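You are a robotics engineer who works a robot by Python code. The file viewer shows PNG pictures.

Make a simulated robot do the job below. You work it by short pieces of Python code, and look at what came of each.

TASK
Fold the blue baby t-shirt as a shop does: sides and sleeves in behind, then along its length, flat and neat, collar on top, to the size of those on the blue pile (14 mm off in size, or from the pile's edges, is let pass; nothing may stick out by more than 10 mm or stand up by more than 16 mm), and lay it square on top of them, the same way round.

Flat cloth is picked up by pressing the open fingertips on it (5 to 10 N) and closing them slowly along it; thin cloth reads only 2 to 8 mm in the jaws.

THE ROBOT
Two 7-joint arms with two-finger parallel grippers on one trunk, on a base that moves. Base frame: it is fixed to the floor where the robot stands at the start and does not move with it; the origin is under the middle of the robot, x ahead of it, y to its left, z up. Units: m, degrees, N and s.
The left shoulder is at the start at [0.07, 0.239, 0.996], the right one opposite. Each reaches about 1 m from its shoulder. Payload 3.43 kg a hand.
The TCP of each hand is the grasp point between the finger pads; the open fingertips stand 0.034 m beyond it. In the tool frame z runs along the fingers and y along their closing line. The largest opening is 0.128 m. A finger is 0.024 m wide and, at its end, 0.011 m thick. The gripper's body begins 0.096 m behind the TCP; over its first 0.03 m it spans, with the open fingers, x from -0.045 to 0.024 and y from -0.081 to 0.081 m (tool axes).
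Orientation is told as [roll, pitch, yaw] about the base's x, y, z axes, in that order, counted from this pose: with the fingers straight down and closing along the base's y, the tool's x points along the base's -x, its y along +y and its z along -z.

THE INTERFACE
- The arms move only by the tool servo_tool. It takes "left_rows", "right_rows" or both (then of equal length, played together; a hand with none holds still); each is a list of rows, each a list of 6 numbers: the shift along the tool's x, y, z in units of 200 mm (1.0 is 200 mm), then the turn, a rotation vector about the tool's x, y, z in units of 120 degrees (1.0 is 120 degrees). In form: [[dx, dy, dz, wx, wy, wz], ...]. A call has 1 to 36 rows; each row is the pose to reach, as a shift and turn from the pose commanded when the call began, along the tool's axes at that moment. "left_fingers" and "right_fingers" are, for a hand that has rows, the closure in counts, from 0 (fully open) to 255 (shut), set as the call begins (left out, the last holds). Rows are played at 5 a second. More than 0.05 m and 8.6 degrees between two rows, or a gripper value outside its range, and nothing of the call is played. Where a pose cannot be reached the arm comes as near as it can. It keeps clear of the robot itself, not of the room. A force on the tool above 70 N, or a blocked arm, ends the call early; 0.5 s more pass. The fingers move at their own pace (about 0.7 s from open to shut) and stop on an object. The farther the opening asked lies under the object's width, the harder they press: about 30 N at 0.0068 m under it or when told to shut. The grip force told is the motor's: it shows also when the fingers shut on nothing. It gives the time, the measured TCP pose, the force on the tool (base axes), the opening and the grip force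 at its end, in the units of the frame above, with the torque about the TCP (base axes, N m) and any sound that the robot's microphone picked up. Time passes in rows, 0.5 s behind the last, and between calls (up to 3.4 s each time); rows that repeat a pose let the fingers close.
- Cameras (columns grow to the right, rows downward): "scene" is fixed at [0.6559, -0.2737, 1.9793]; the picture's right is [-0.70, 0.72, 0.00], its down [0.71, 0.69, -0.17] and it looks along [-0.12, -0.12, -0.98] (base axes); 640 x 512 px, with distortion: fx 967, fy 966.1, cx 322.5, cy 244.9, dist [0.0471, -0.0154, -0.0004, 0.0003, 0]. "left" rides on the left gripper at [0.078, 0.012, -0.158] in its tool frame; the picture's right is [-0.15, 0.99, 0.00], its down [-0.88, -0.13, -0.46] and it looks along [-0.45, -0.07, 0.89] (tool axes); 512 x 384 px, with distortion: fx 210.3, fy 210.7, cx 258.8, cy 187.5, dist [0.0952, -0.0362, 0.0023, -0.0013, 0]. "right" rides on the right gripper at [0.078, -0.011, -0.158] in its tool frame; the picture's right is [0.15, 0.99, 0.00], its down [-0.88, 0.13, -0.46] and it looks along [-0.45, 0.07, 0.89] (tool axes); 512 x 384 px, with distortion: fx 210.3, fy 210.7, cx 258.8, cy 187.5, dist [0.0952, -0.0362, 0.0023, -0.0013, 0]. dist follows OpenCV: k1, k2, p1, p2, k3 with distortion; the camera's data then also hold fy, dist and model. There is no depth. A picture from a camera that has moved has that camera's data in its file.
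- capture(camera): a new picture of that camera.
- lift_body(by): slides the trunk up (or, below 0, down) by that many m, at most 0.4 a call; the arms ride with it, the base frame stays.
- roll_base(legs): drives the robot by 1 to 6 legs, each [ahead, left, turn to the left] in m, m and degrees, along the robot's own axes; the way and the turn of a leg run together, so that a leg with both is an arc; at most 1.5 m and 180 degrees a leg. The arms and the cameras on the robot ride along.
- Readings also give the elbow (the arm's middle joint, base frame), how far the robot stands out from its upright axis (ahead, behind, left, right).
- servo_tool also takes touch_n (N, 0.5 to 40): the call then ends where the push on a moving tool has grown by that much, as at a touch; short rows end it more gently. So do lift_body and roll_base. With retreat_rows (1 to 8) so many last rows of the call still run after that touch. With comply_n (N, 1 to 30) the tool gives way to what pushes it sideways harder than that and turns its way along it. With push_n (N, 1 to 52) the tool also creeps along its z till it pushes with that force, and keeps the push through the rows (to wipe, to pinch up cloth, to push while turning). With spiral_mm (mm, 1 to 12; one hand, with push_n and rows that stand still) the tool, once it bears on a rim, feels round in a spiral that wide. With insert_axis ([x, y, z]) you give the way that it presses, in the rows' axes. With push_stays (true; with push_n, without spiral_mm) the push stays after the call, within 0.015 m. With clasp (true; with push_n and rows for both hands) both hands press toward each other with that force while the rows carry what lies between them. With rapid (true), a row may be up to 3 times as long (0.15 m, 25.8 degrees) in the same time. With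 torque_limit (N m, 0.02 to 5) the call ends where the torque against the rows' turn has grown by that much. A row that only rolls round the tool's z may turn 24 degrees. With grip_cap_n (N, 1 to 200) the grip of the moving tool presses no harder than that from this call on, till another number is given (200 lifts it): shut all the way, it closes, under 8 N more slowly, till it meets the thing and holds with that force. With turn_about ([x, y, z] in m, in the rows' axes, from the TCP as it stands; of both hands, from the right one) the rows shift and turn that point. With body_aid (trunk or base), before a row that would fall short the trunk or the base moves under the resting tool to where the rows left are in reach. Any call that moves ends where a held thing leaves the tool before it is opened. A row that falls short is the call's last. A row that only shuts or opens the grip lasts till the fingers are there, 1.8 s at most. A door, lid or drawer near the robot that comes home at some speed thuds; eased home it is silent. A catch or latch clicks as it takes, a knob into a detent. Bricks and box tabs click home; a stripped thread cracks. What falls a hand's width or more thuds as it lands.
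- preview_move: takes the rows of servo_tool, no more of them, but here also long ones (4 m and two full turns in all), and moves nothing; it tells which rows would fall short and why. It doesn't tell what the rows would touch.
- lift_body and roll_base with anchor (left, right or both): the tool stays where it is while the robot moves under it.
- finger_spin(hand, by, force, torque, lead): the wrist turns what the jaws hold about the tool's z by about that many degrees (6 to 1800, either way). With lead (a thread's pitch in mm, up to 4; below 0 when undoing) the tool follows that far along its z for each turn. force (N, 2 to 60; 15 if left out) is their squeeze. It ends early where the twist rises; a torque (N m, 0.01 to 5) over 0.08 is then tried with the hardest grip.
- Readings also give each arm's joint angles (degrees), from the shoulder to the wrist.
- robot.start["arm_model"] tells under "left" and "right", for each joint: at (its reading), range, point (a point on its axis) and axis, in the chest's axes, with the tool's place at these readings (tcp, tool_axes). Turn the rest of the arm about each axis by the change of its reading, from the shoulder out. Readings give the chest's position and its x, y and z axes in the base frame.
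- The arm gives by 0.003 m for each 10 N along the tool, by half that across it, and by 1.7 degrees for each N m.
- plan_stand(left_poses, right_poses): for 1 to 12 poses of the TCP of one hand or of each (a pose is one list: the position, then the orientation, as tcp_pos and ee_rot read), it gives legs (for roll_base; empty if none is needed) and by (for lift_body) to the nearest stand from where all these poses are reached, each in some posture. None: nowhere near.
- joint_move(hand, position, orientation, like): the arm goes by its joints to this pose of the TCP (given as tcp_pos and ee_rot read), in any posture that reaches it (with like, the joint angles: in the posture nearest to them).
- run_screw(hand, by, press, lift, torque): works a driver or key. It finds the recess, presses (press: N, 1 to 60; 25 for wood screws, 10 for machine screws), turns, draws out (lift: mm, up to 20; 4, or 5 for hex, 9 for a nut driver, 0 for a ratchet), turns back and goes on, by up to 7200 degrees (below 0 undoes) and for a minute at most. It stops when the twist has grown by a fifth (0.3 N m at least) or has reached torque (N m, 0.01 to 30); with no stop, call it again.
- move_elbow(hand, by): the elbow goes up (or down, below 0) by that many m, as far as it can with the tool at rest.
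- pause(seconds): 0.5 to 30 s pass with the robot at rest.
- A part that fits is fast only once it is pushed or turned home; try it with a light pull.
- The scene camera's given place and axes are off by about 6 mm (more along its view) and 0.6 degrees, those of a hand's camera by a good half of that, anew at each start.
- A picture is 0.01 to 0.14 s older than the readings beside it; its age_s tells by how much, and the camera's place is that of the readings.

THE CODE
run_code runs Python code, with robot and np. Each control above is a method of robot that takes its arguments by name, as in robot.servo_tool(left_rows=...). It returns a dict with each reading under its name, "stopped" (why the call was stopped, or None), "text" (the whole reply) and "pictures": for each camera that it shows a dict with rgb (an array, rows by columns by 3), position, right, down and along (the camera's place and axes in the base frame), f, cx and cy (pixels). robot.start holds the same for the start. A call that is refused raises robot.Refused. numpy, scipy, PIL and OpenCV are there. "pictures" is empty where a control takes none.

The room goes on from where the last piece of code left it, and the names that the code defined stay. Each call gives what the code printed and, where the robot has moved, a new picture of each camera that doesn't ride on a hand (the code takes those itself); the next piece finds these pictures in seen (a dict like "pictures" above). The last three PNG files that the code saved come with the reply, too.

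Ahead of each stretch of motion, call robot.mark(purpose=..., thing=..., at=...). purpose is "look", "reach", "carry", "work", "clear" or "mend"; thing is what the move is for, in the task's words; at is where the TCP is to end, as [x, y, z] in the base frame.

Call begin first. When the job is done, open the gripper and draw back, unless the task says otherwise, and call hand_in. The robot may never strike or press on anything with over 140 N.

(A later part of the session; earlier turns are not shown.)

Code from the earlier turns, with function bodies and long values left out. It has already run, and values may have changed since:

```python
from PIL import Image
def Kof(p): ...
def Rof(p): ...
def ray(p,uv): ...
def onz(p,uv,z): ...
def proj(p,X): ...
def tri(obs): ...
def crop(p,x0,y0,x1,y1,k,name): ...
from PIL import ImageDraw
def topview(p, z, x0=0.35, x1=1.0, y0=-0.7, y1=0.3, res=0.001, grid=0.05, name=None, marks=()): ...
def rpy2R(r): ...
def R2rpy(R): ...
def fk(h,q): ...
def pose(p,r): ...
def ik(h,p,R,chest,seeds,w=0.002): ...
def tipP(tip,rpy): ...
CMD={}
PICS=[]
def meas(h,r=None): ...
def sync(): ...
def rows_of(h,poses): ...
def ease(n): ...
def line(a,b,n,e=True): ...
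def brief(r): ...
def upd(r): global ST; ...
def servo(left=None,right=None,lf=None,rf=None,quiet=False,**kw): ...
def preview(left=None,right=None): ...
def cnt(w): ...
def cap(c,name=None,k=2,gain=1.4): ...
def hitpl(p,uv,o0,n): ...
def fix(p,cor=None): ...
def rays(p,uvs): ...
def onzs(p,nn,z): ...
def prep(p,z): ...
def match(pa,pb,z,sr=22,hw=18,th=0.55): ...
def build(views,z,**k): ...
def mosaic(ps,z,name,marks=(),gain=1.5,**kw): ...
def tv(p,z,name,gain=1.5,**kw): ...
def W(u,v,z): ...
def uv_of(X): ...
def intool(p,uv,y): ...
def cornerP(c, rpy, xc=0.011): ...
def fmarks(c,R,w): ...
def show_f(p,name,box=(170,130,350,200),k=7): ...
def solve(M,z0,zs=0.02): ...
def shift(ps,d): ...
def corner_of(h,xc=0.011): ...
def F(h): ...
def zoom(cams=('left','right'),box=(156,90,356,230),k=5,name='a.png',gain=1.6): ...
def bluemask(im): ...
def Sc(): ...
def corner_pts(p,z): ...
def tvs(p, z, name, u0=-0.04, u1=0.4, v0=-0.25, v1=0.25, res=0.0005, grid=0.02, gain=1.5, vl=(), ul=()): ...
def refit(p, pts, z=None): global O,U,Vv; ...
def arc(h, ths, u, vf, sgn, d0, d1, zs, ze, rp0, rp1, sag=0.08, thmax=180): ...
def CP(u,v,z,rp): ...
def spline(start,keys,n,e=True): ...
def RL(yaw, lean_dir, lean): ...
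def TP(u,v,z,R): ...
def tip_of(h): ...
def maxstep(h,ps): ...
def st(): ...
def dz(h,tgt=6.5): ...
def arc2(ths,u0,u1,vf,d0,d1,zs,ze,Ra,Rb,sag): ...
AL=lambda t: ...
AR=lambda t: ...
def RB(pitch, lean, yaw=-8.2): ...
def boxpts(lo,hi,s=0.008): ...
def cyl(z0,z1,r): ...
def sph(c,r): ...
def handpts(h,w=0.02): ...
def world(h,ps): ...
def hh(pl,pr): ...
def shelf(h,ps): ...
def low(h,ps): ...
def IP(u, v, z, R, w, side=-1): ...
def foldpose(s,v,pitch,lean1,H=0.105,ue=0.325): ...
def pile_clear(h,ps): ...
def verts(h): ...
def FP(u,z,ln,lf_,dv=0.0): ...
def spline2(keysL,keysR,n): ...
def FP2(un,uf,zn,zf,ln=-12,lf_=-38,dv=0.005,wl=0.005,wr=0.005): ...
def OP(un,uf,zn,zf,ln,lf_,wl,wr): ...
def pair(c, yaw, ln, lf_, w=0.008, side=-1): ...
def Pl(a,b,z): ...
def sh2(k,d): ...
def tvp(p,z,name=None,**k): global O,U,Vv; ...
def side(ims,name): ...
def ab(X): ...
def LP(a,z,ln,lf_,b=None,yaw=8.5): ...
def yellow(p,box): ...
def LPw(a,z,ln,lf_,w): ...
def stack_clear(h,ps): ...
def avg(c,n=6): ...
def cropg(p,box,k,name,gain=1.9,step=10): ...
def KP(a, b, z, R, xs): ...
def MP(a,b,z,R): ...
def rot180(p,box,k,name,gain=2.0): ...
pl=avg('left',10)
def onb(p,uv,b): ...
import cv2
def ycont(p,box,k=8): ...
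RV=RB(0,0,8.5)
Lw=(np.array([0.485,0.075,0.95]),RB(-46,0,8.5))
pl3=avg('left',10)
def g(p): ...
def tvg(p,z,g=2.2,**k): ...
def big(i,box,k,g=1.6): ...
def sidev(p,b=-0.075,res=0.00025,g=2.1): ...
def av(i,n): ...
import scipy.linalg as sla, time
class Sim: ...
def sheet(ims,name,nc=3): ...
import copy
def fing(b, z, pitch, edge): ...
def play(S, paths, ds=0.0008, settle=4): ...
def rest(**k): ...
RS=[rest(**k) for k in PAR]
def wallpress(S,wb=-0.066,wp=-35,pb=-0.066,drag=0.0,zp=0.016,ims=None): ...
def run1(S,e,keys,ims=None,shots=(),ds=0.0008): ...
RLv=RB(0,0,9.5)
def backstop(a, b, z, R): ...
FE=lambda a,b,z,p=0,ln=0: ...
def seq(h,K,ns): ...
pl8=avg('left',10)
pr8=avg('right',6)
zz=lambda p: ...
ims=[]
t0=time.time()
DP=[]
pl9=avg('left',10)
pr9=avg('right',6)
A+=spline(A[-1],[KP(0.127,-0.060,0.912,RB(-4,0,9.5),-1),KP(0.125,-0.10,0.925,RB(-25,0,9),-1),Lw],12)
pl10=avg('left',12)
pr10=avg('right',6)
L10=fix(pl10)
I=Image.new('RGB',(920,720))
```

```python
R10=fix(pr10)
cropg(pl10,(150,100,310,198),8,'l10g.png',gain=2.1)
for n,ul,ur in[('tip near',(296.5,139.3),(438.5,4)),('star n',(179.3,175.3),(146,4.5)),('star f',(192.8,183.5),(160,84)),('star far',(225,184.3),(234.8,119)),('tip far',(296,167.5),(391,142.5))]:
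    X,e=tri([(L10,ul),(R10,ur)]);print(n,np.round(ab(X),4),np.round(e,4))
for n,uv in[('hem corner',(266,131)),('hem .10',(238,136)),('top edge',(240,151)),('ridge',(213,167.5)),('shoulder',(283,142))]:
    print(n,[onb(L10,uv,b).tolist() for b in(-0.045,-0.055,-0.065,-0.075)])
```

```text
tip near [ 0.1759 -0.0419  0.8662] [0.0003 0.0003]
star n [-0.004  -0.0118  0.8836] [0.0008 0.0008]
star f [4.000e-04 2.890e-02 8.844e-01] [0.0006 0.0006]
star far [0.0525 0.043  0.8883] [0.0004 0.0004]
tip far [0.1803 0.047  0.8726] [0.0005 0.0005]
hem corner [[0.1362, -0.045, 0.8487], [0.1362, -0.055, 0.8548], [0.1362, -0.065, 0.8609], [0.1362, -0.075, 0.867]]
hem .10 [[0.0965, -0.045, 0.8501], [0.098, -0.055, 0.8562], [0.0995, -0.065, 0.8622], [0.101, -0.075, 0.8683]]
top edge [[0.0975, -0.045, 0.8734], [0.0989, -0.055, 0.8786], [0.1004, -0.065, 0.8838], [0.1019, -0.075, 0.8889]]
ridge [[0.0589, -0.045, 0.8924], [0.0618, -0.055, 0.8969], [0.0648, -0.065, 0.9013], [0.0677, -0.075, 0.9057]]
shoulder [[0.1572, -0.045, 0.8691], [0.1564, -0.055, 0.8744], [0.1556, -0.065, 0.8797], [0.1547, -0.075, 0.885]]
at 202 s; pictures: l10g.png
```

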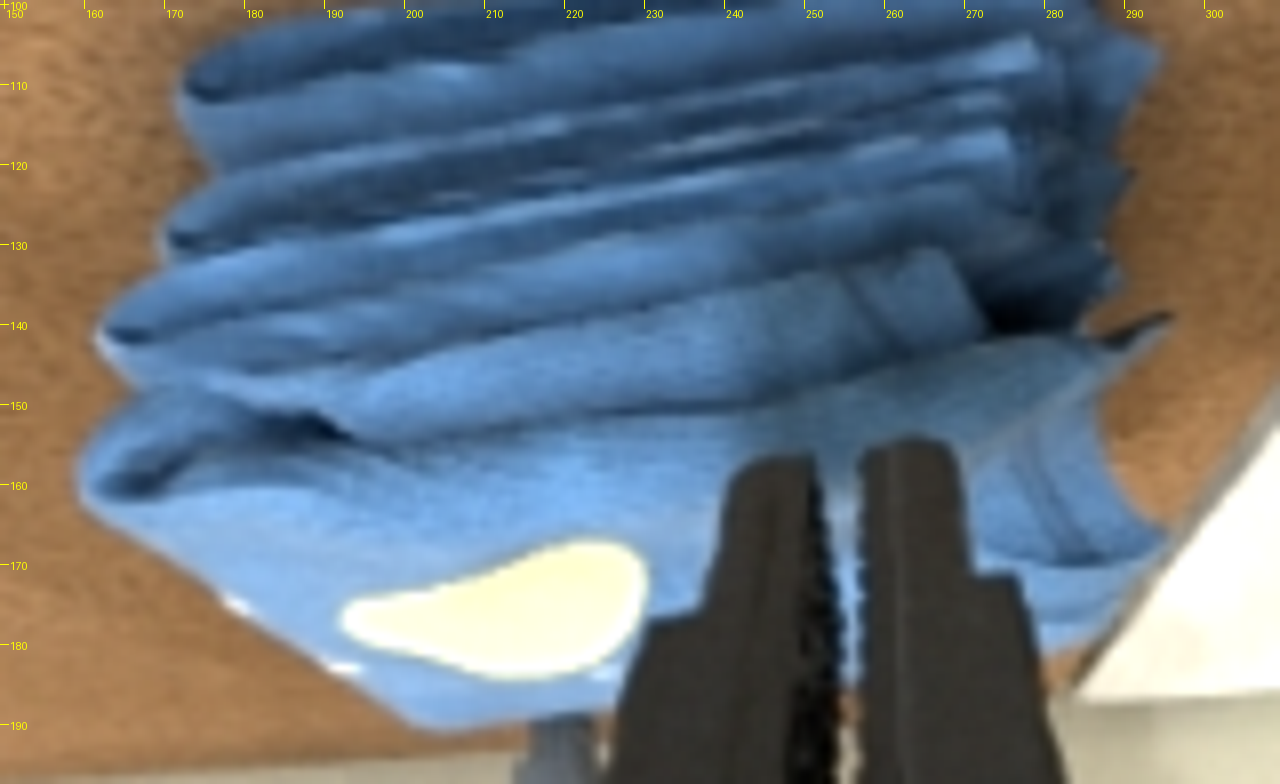

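```python
B=spline(CMD['right'],[FE(0.080,0.091,0.856,-1),FE(0.082,0.090,0.895,-1),MP(0.095,0.056,0.968,RV)],11)
print(maxstep('right',B),min(shelf('right',b) for b in B))
assert min(shelf('right',b) for b in B)>0.018
robot.mark(purpose='clear',thing='blue baby t-shirt',at=B[-1][0].tolist())
r=servo(right=B)
pl11=avg('left',12);pr11=avg('right',12);L11,R11=fix(pl11),fix(pr11)
cropg(pl11,(150,100,310,198),8,'l11.png',gain=2.1)
cropg(pr11,(165,0,355,180),6,'r11.png',gain=1.6)
side([tvp(pr11,0.88),tvp(pr11,0.865)],'tv11.png')
```

```text
(np.float64(0.017), np.float64(1.1)) 0.025246550570635184
t 204.4 stopped None
  left [0.4858, 0.0744, 0.9501] [0.2, -45.8, 8.4] F [2.4, 0.0, -2.9] w 0.0046 g 0.0 q [131.9, 17.9, -105.9, 140.2, 77.8, -87.0, 129.3] el [0.384, 0.342, 1.269]
  right [0.6761, 0.0748, 1.0018] [-0.2, -0.2, 8.3] F [0.3, -0.4, -0.2] w 0.0847 g 0.1 q [110.1, -3.4, -85.3, 51.0, -76.7, 104.9, -131.0] el [0.469, -0.18, 1.146]
  chest [0.0035, -0.0012, 0.9969] ["right joints allow a turn about the tool's z of: [320.0, -40.0]"]
at 204 s; pictures: scene, l11.png, r11.png, tv11.png
```

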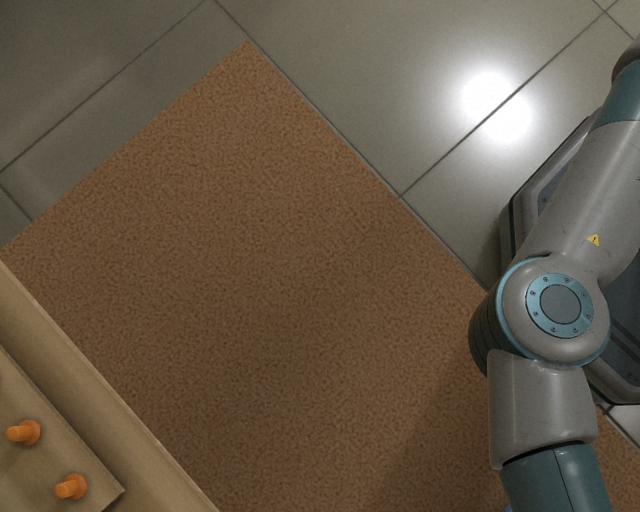

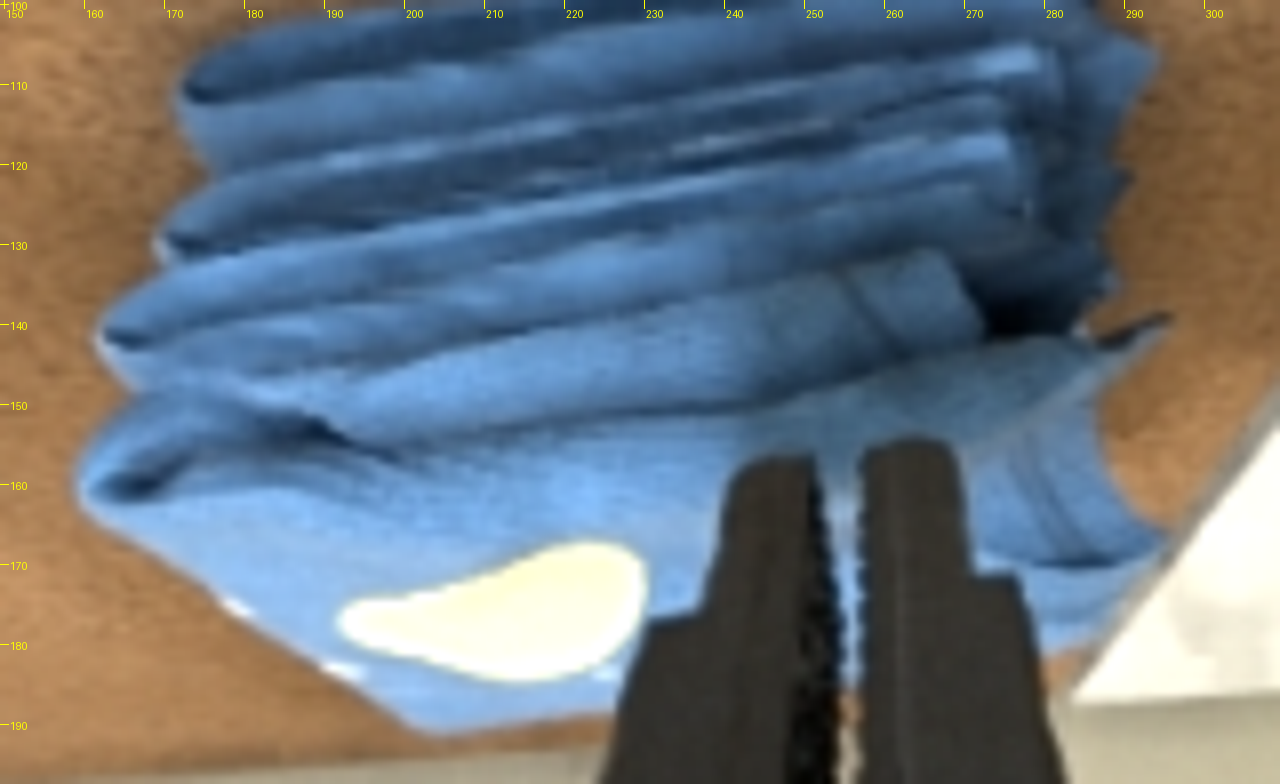

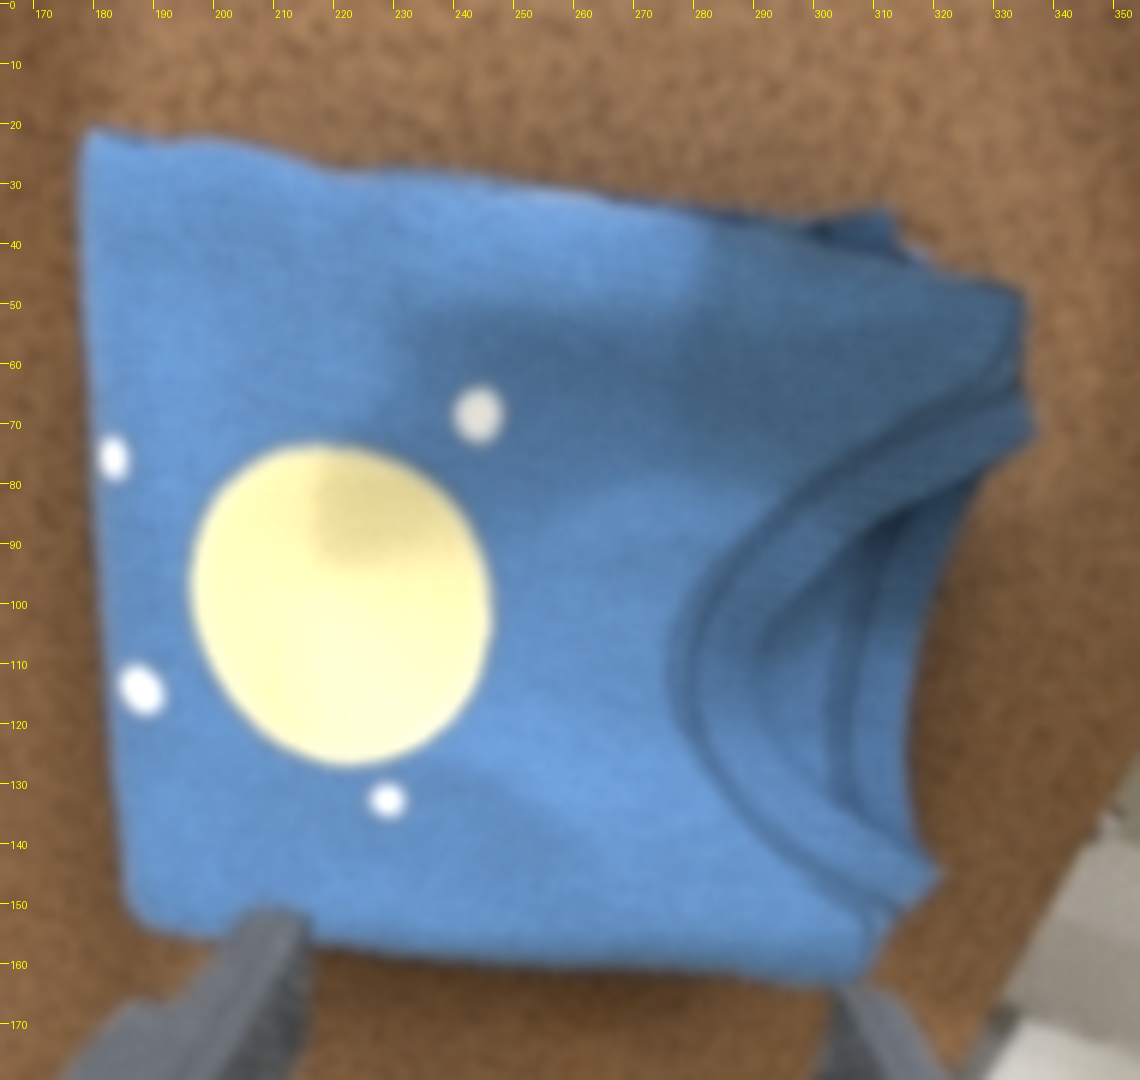

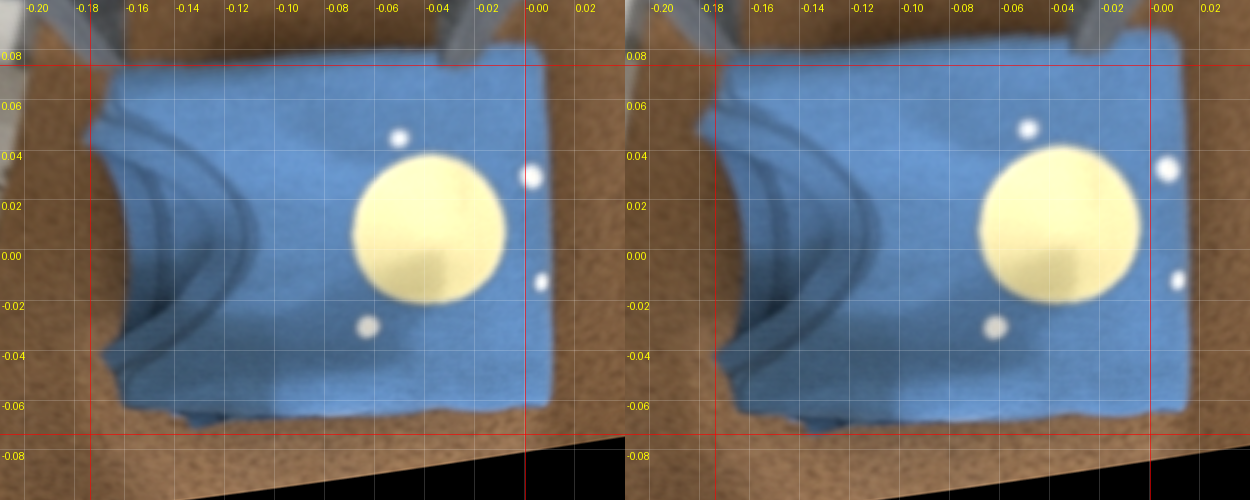

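```python
pl11=avg('left',40);pr11=avg('right',30);L11,R11=fix(pl11),fix(pr11)
def enh(p,box,k,name,lo=None,hi=None):
    g=p['rgb'][...,1:].mean(2);c=g[box[1]:box[3],box[0]:box[2]];blue=(p['rgb'][...,2]>1.4*p['rgb'][...,0])[box[1]:box[3],box[0]:box[2]]
    lo=lo or np.percentile(c[blue],25);hi=hi or np.percentile(c[blue],99.5)
    q=dict(p);q['rgb']=np.repeat(((g-lo)/(hi-lo)*255)[...,None],3,2);cropg(q,box,k,name,gain=1)
enh(pl11,(155,130,305,195),9,'e1.png');enh(pr11,(170,10,345,170),6,'e2.png')
for n,ul,ur in[('hem corner',(266,131),(312.5,34.5)),('hem seam',(253.5,133.5),(299,36.5)),('tip near',(296.5,139),(337,71)),('tip far',(296,167),(321.5,145)),('shoulder',(284,142.5),(334.5,48)),('star n',(179,175.3),(183.5,75.7)),('star f',(192.5,183.5),(188.2,114.3)),('nose near',(159,159),(178.5,22))]:
    X,e=tri([(L11,ul),(R11,ur)]);print(n,np.round(ab(X),4),np.round(e,4))
for z in(0.878,0.884,0.89):X=onz(R11,(244.3,68.6),z);print(np.round(ab(X),4),np.ravel(proj(L11,X)).round(1))
```

```text
hem corner [ 0.1358 -0.0737  0.8657] [0.0006 0.0006]
hem seam [ 0.1205 -0.0702  0.8647] [0.0001 0.0001]
tip near [ 0.1751 -0.0433  0.866 ] [0.0012 0.0012]
tip far [0.1802 0.0456 0.8719] [0.0008 0.0008]
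shoulder [ 0.1584 -0.063   0.8796] [0.0014 0.0014]
star n [-0.0043 -0.0127  0.8833] [0.0011 0.0011]
star f [-3.000e-04  2.870e-02  8.839e-01] [0.001 0.001]
nose near [-0.0084 -0.061   0.8777] [0.0017 0.0017]
[ 0.0628 -0.0307  0.878 ] [218.2 161.8]
[ 0.0632 -0.0306  0.884 ] [218.7 165.7]
[ 0.0636 -0.0305  0.89  ] [219.2 169.5]
at 204 s; pictures: e1.png, e2.png
```

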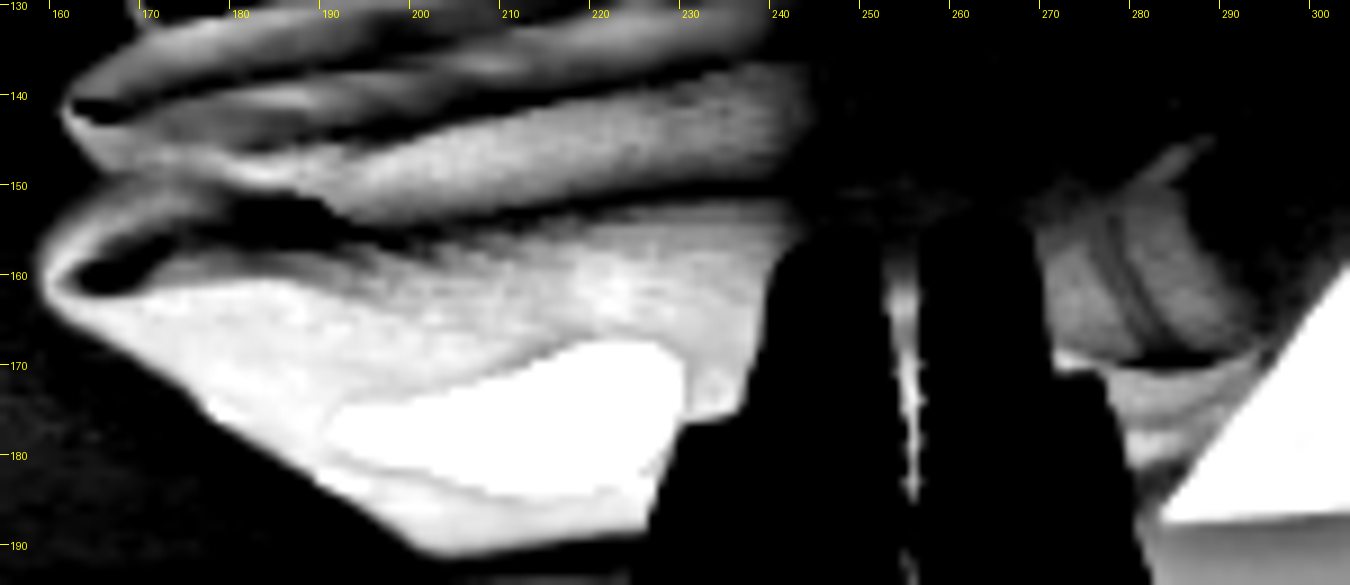

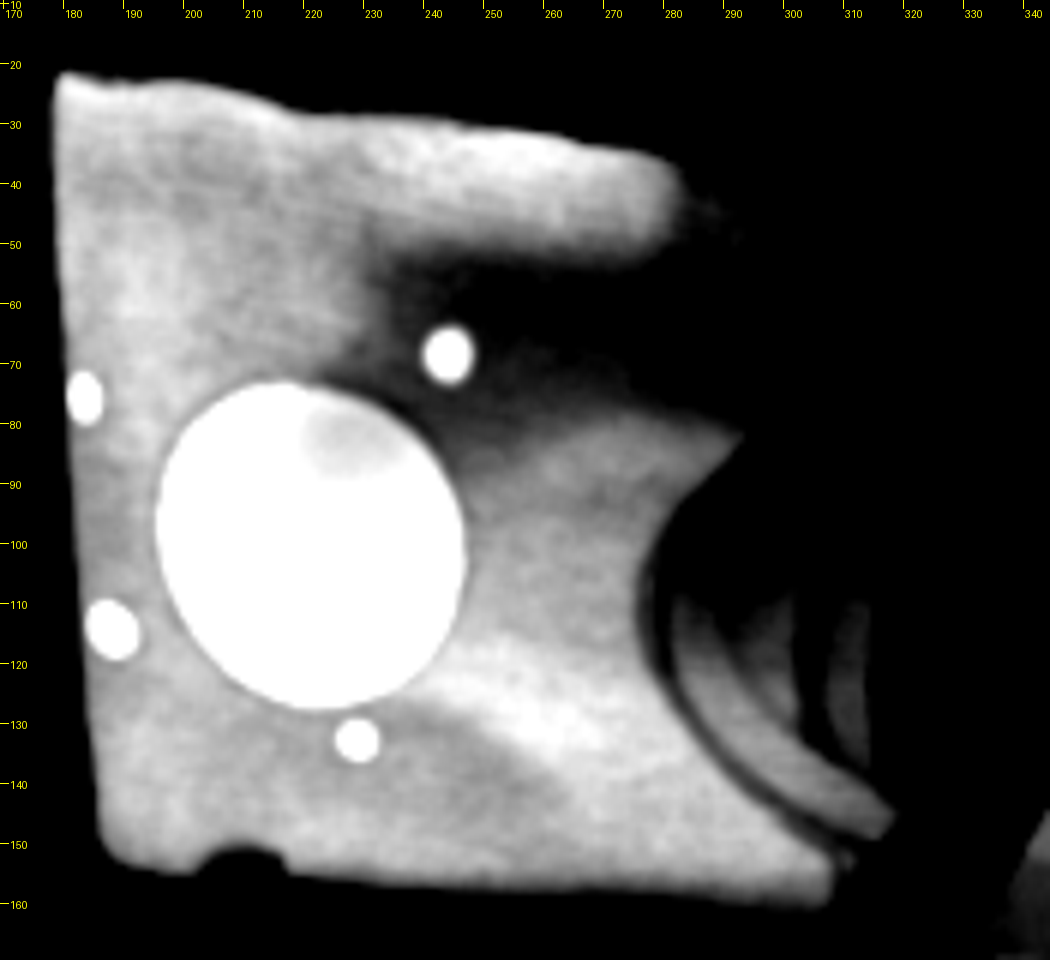

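```python
def sil(p,us,v0=176,v1=200):
    q=p['rgb'];out=[]
    for u in us:
        d=q[v0:v1,u,2]-q[v0:v1,u,0];k=np.nonzero((d[:-1]>0)&(d[1:]<=0))[0]
        if len(k):k=k[-1];out.append((u,v0+k+d[k]/(d[k]-d[k+1])))
    return out
for nm,p,bb in(('before',pl,0.060),('turned',pl3,0.058),('now',pl11,0.066)):
    print(nm,[onb(fix(p),uv,bb)[[0,2]].tolist() for uv in sil(p,[204,209,214,219,223,250,254,255,258,262,281,283])])
cl=ycont(pl11,(188,162,233,187));cr=ycont(pr11,(192,69,251,131));clc=cl.astype('f4').reshape(-1,1,2)
for uv in cr[::50]:
    o,d=ray(R11,uv);zs=np.arange(0.868,0.902,0.0002);X=o+np.outer((zs-o[2])/d[2],d);U2=np.array(proj(L11,X)).reshape(-1,2)
    s=np.array([cv2.pointPolygonTest(clc,(float(u[0]),float(u[1])),True) for u in U2]);i=np.where(np.sign(s[1:])!=np.sign(s[:-1]))[0]
    print(np.round(uv,0),[np.round(ab(X[j]),4).tolist() for j in i])
```

```text
before [[0.0088, 0.8863], [0.0182, 0.8865], [0.0276, 0.8869], [0.0369, 0.888], [0.0949, 0.8876], [0.1023, 0.8879], [0.1042, 0.8879], [0.1097, 0.888], [0.1171, 0.8881]]
turned [[0.0096, 0.8869], [0.0189, 0.8876], [0.0283, 0.8876], [0.0375, 0.8889], [0.0952, 0.8887], [0.1026, 0.889], [0.1044, 0.889], [0.1099, 0.889], [0.1173, 0.8887]]
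now [[0.0073, 0.8881], [0.0168, 0.8886], [0.0263, 0.8883], [0.0358, 0.8883], [0.0434, 0.8881], [0.102, 0.8894], [0.1038, 0.8898], [0.1094, 0.8902], [0.1525, 0.8881], [0.1562, 0.8875]]
[214.  75.] [[0.0298, -0.0191, 0.8886], [0.0319, -0.0194, 0.8996]]
[207.  78.] [[0.0225, -0.0156, 0.8868], [0.0245, -0.0159, 0.8962]]
[201.  83.] [[0.0157, -0.0095, 0.8868], [0.0163, -0.0096, 0.8894]]
[198.  89.] []
[197.  95.] []
[197. 101.] [[0.0082, 0.0127, 0.876], [0.01, 0.0117, 0.8832]]
[199. 108.] [[0.0092, 0.0204, 0.8716], [0.0121, 0.0186, 0.8832]]
[202. 114.] [[0.0127, 0.0279, 0.869], [0.016, 0.0254, 0.8828]]
[207. 120.] [[0.0222, 0.0311, 0.8842]]
[213. 124.] [[0.0305, 0.0347, 0.8866]]
[220. 126.] [[0.0387, 0.036, 0.888]]
[226. 126.] [[0.0466, 0.0346, 0.8884]]
[232. 124.] [[0.0543, 0.0312, 0.8886]]
[238. 120.] [[0.0612, 0.0259, 0.886]]
[243. 115.] [[0.0654, 0.0209, 0.8692], [0.0663, 0.0184, 0.8846]]
[245. 108.] [[0.0674, 0.0123, 0.873], [0.0681, 0.0105, 0.887]]
[246. 102.] [[0.0679, 0.0046, 0.8752], [0.0687, 0.0028, 0.8922]]
[245.  96.] [[0.0661, -0.0024, 0.8766], [0.0673, -0.0041, 0.8978]]
[242.  90.] [[0.0619, -0.0088, 0.8786]]
[235.  90.] [[0.0544, -0.0077, 0.879]]
[229.  91.] [[0.0471, -0.0052, 0.88]]
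[223.  91.] [[0.0398, -0.0038, 0.8808], [0.0428, -0.0053, 0.9008]]
[218.  87.] [[0.0345, -0.0073, 0.883], [0.0372, -0.0084, 0.8994]]
[218.  81.] [[0.0344, -0.0139, 0.8856], [0.0369, -0.0145, 0.9006]]
[218.  75.] [[0.0343, -0.0197, 0.8882], [0.0367, -0.02, 0.9018]]
at 204 s; pictures: none, as the robot has not moved
```

```python
B=spline(CMD['right'],[MP(0.080,-0.035,0.925,RV),MP(0.078,-0.049,0.90,RV),MP(0.078,-0.049,0.8745,RV)],11)
B+=[B[-1]]
B2=spline(B[-1],[MP(0.078,-0.049,0.905,RV),MP(0.078,-0.01,0.945,RV),MP(0.075,0.050,0.968,RV)],11)
print(maxstep('right',B+B2),min(hh(CMD['left'],b) for b in B+B2),min(shelf('right',b) for b in B+B2),preview(right=B+B2)['text'])
assert min(hh(CMD['left'],b) for b in B+B2)>0.02
robot.mark(purpose='work',thing='blue baby t-shirt (pat the near edge flat)',at=B[-1][0].tolist())
r=servo(right=B,rf=cnt(0.022))
robot.mark(purpose='clear',thing='blue baby t-shirt',at=B2[-1][0].tolist())
r=servo(right=B2)
pl12=avg('left',20);pr12=avg('right',16);L12,R12=fix(pl12),fix(pr12)
cropg(pl12,(150,100,310,198),8,'l12.png',gain=2.1)
cropg(pr12,(180,0,370,180),6,'r12.png',gain=1.6)
side([tvp(pr12,0.88),tvp(pr12,0.865)],'tv12.png')
```

```text
every row is in reach
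(np.float64(0.019), np.float64(0.0)) 0.028700903808562783 0.07215395813467873 every row is in reach
t 207.8 stopped None
  left [0.4858, 0.0741, 0.9501] [0.2, -45.8, 8.4] F [2.4, 0.4, -3.2] w 0.0046 g 0.1 q [131.9, 17.9, -106.0, 140.2, 77.7, -87.0, 129.2] el [0.384, 0.342, 1.269]
  right [0.5751, 0.042, 0.9082] [-0.1, 0.0, 8.6] F [0.0, -0.8, 1.6] w 0.0224 g 0.0 q [104.4, 10.2, -86.8, 89.4, -76.1, 95.8, -108.1] el [0.485, -0.282, 1.105]
  chest [0.0033, -0.0015, 0.9969] ["right joints allow a turn about the tool's z of: [310.0, -60.0]"]
t 210.5 stopped None
  left [0.4859, 0.0743, 0.9501] [0.2, -45.8, 8.4] F [2.3, 0.1, -3.1] w 0.0046 g 0.0 q [131.9, 17.9, -105.9, 140.2, 77.8, -87.0, 129.3] el [0.384, 0.342, 1.269]
  right [0.6734, 0.0546, 1.0015] [-0.1, 0.0, 8.6] F [0.1, -0.2, -0.5] w 0.0224 g 0.0 q [110.2, -0.1, -85.8, 55.3, -75.6, 104.5, -130.3] el [0.472, -0.205, 1.148]
  chest [0.0036, -0.0013, 0.9968] ["right joints allow a turn about the tool's z of: [320.0, -40.0]"]
at 211 s; pictures: scene, l12.png, r12.png, tv12.png
```

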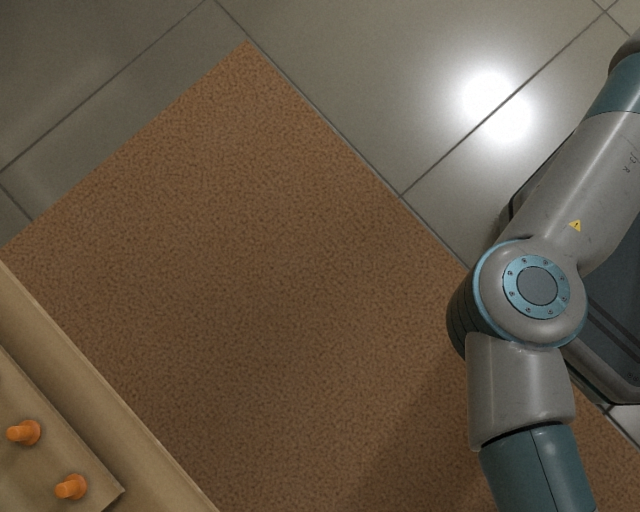

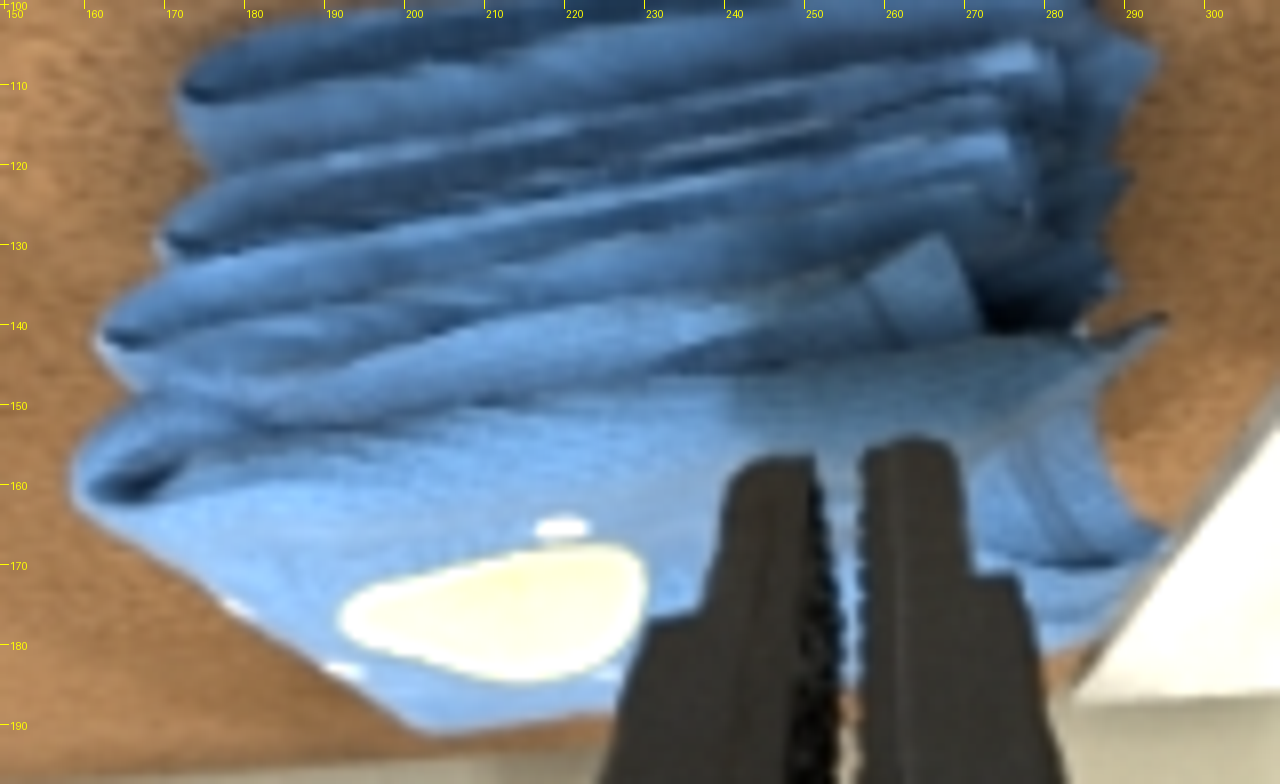

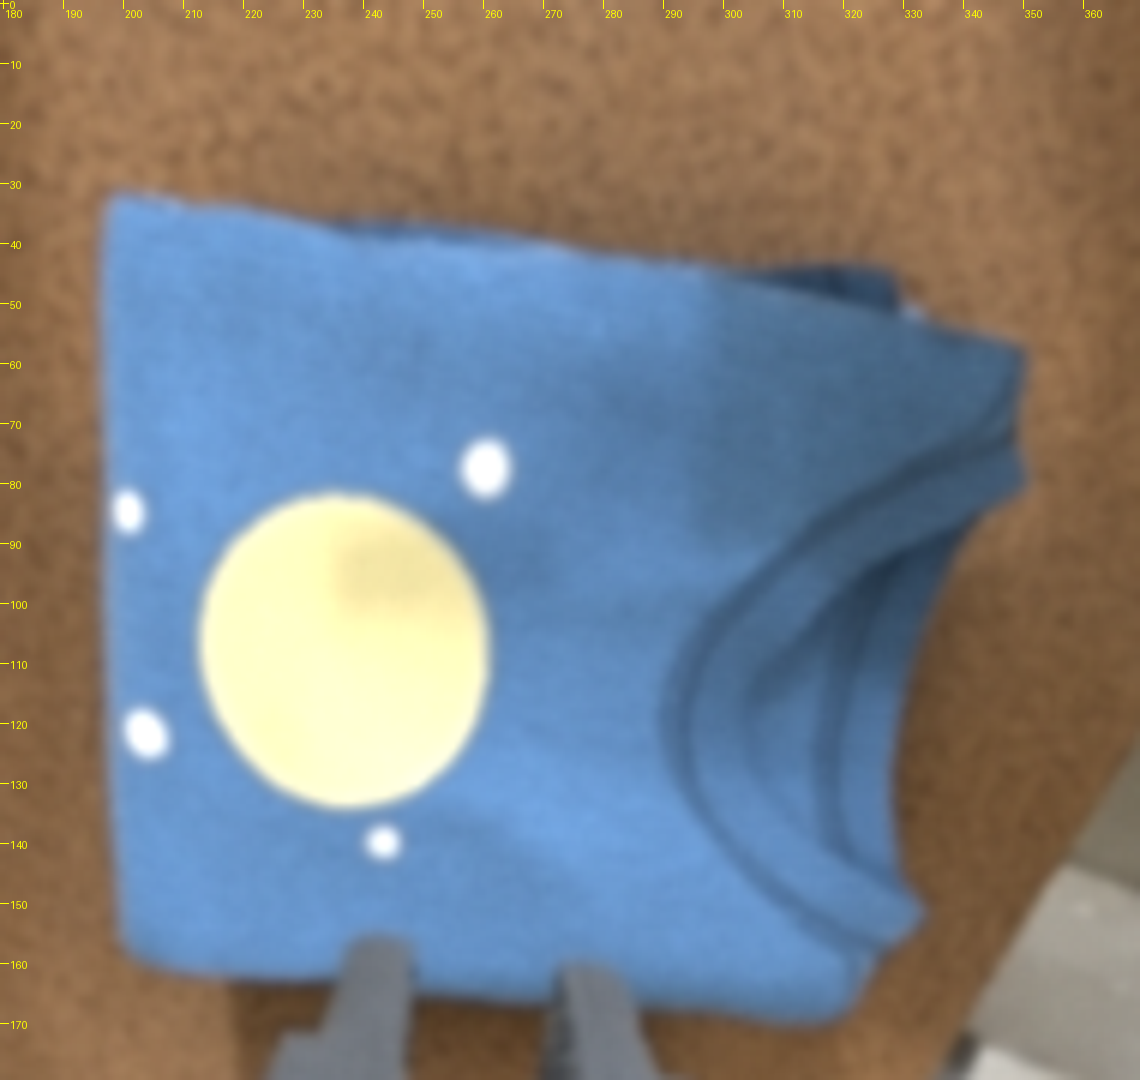

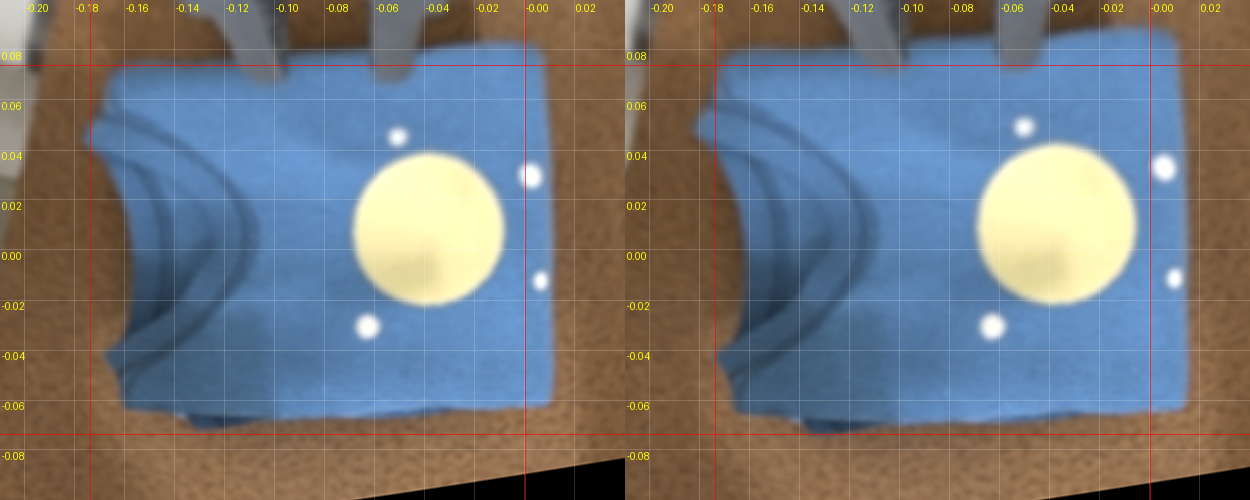

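```python
P1=fix(PICS[1])
def pts(p,L_):return np.array([ab(onz(p,uv,z))[:2] for uv,z in L_])
mine=pts(R12,[((197,32),.877),((196.3,60),.876),((196.3,100),.876),((197.5,130),.876),((200,158),.877),((230,163.5),.88),((300,169),.88),((318,169),.879),((327,157),.877),((334,151.5),.872),((328,133),.868),((331,110),.868),((341,89),.867),((351,80),.866),((349,70),.874),((350.5,58),.879),((330,52),.88),((328,44.5),.865),((310,44),.865),((270,39),.875),((235,35.5),.872)])
print(np.round(mine,4).tolist())
I=tvp(PICS[1],0.852,res=0.00025);d=ImageDraw.Draw(I);f=lambda q:((0.21-q[0])/0.00025,(0.1-q[1])/0.00025)
d.line([f(q) for q in mine]+[f(mine[0])],fill=(255,0,255),width=2);I.save('ov.png')
for th in(0,-1.8,-2.5):
    c,s=np.cos(np.radians(th)),np.sin(np.radians(th));u=mine@[c,s];v=mine@[-s,c];print(th,np.ptp(u).round(4),np.ptp(v).round(4))
print('pile top now',np.round(ab(onz(L12,(275.5,115.7),0.842)),4),np.round(ab(onz(L12,(161.3,142),0.85)),4))
```

```text
[[-0.0112, -0.0619], [-0.0124, -0.0363], [-0.0127, 0.0058], [-0.0112, 0.0426], [-0.0072, 0.0811], [0.0357, 0.0819], [0.1369, 0.0755], [0.1629, 0.0721], [0.171, 0.0533], [0.1802, 0.0455], [0.1654, 0.0223], [0.1602, -0.0068], [0.1651, -0.032], [0.1741, -0.043], [0.1651, -0.0522], [0.1608, -0.0631], [0.136, -0.0654], [0.1355, -0.0738], [0.1148, -0.0715], [0.068, -0.0683], [0.0291, -0.066]]
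0 0.1929 0.1557
-1.8 0.1916 0.1525
-2.5 0.1911 0.1512
pile top now [ 0.151 -0.067  0.842] [-0.0068 -0.0561  0.85  ]
at 211 s; pictures: ov.png
```

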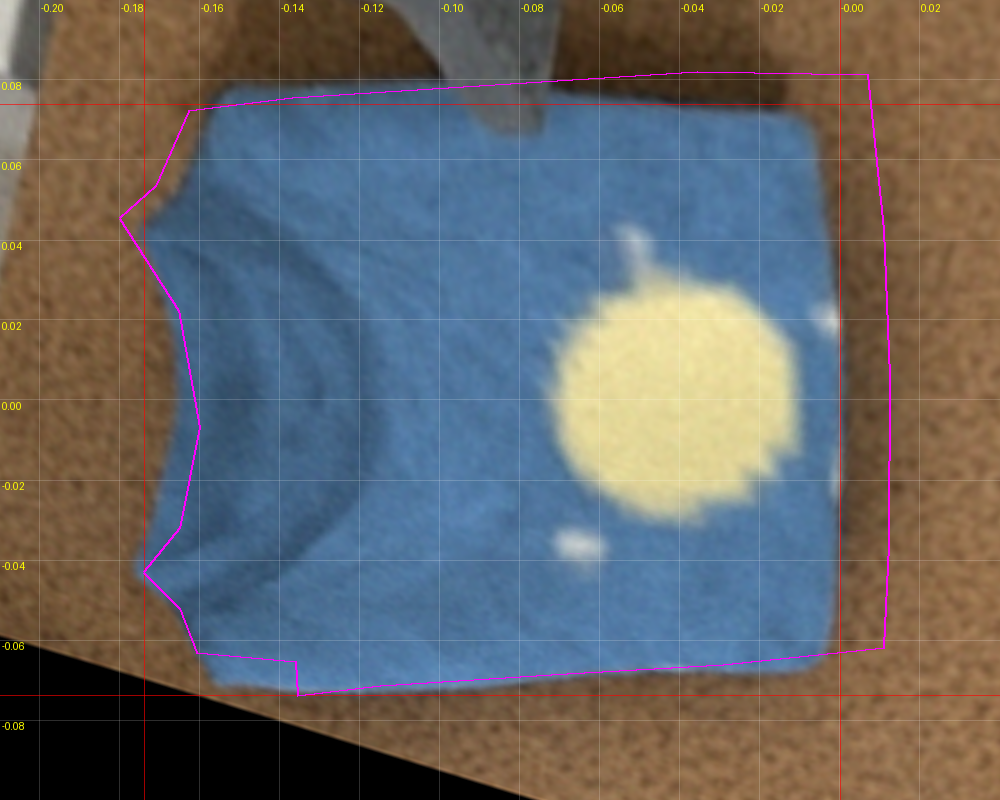

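```python
class SimL(Sim):
    def __init__(s,B,muc,mur,muf):
        Sim.__init__(s,B=B,muc=muc,mur=mur,muf=muf,t=0.0075,h=0.004,w=9.0)
        t,h=s.t,s.h;r=0.009;a=np.linspace(-np.pi/2,-1.5*np.pi,30)
        P=np.vstack([[0.050,t/2],np.c_[-0.087+r*np.cos(a),t/2+r+r*np.sin(a)],[-0.04,1.6*t],[0.085,1.6*t]])
        d=np.r_[0,np.cumsum(np.linalg.norm(np.diff(P,axis=0),axis=1))];q=np.arange(0,d[-1],h);s.x=np.c_[np.interp(q,d,P[:,0]),np.interp(q,d,P[:,1])]
        N=s.N=s.n1=len(s.x);s.seg=np.arange(N-1);D=np.zeros((N-2,N))
        for k in range(N-2):D[k,k:k+3]=[1,-2,1]
        s.K=np.kron(D.T@D*B/h**3,np.eye(2));s.ks=1500/h;I=np.arange(N)[:,None];s.ok=abs(I-s.seg[None]-.5)>4;s.kc=3e6
        s.obs={'pile':np.array([-0.012,-0.02,0,0.083,0.02])}
    def info(s):return 'nose %.1f tip %.1f hem %.1f len %.1f h %.1f'%tuple(1e3*np.array([s.x[:,0].min()-s.t/2,s.x[-1,0],s.x[0,0],s.x[-1,0]-s.x[:,0].min()+s.t/2,s.x[:,1].max()+s.t/2]))
    def img(s,txt=''):
        n=s.n1;s.n1=s.N//2;I=Sim.img(s,txt);s.n1=n;return I
ims=[];t0=time.time()
for k in(dict(B=6e-5,muc=0.6,mur=0.6,muf=1.0),dict(B=6e-5,muc=1.0,mur=0.65,muf=1.2)):
    S=SimL(**k)
    for i in range(60):S.step(visc=1 if i<15 else .3)
    for z in(0.0205,0.018,0.016,0.0135):
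        ims.append(S.img('z %.1f'%(z*1e3)));run1(S,0,[(-0.076,0.03,0),(-0.076,z,0),(-0.094,z,0),(-0.094,0.035,0)],ims,(1,))
print(time.time()-t0);sheet(ims,'s6.png')
```

```text
6.136226415634155
at 211 s; pictures: s6.png
```

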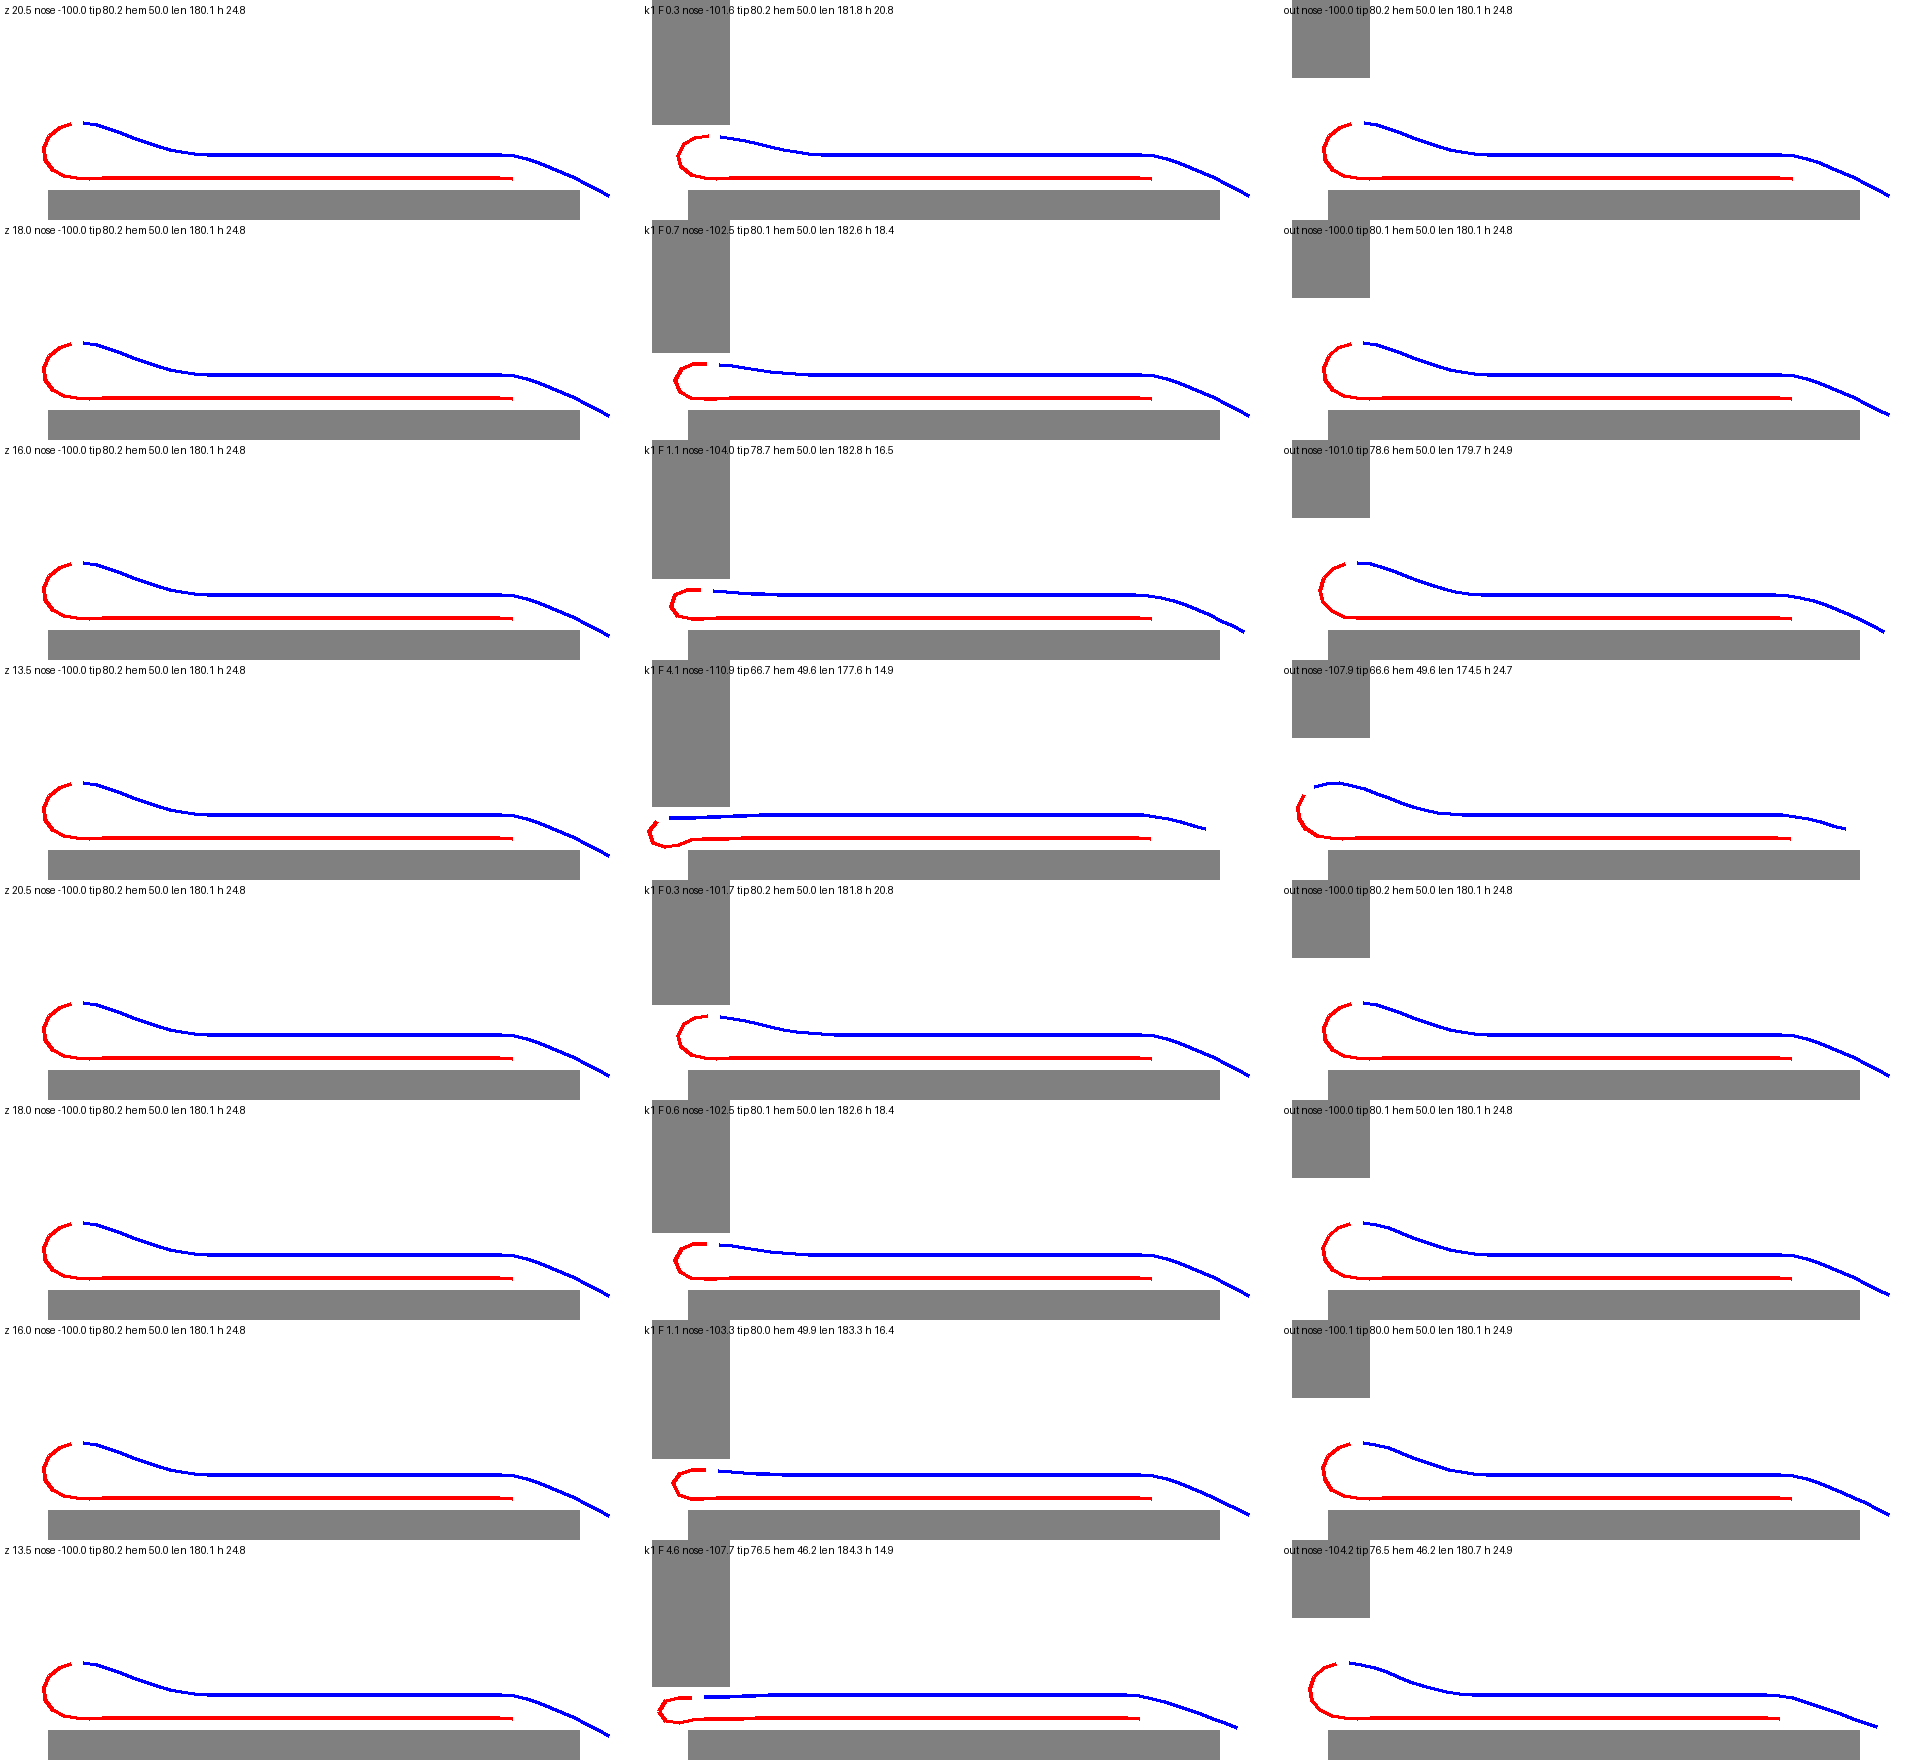

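```python
RL_=[]
for k in(dict(B=6e-5,muc=0.6,mur=0.6,muf=1.0),dict(B=6e-5,muc=1.0,mur=0.65,muf=1.2),dict(B=2e-4,muc=1.0,mur=0.65,muf=1.2)):
    S=SimL(**k)
    for i in range(60):S.step(visc=1 if i<15 else .3)
    RL_.append(S)
ims=[];t0=time.time()
for S in RL_:
    for keys in([(-0.108,0.004,0),(-0.099,0.003,0),(-0.0955,-0.014,0),(-0.115,-0.014,0)],
                [(-0.112,0.006,25),(-0.100,0.004,25),(-0.0955,-0.014,25),(-0.12,-0.014,25)],
                [(-0.108,0.008,45),(-0.096,0.004,45),(-0.1,-0.008,45),(-0.12,-0.008,45)]):
        run1(S,1,keys,ims,(0,1))
print(time.time()-t0,[S.info() for S in RL_]);sheet(ims,'s7.png')
```

```text
8.173843145370483 ['nose -100.0 tip 80.2 hem 50.0 len 180.1 h 24.8', 'nose -100.0 tip 80.2 hem 50.0 len 180.1 h 24.8', 'nose -96.7 tip 80.3 hem 50.0 len 177.1 h 33.3']
at 211 s; pictures: s7.png
```

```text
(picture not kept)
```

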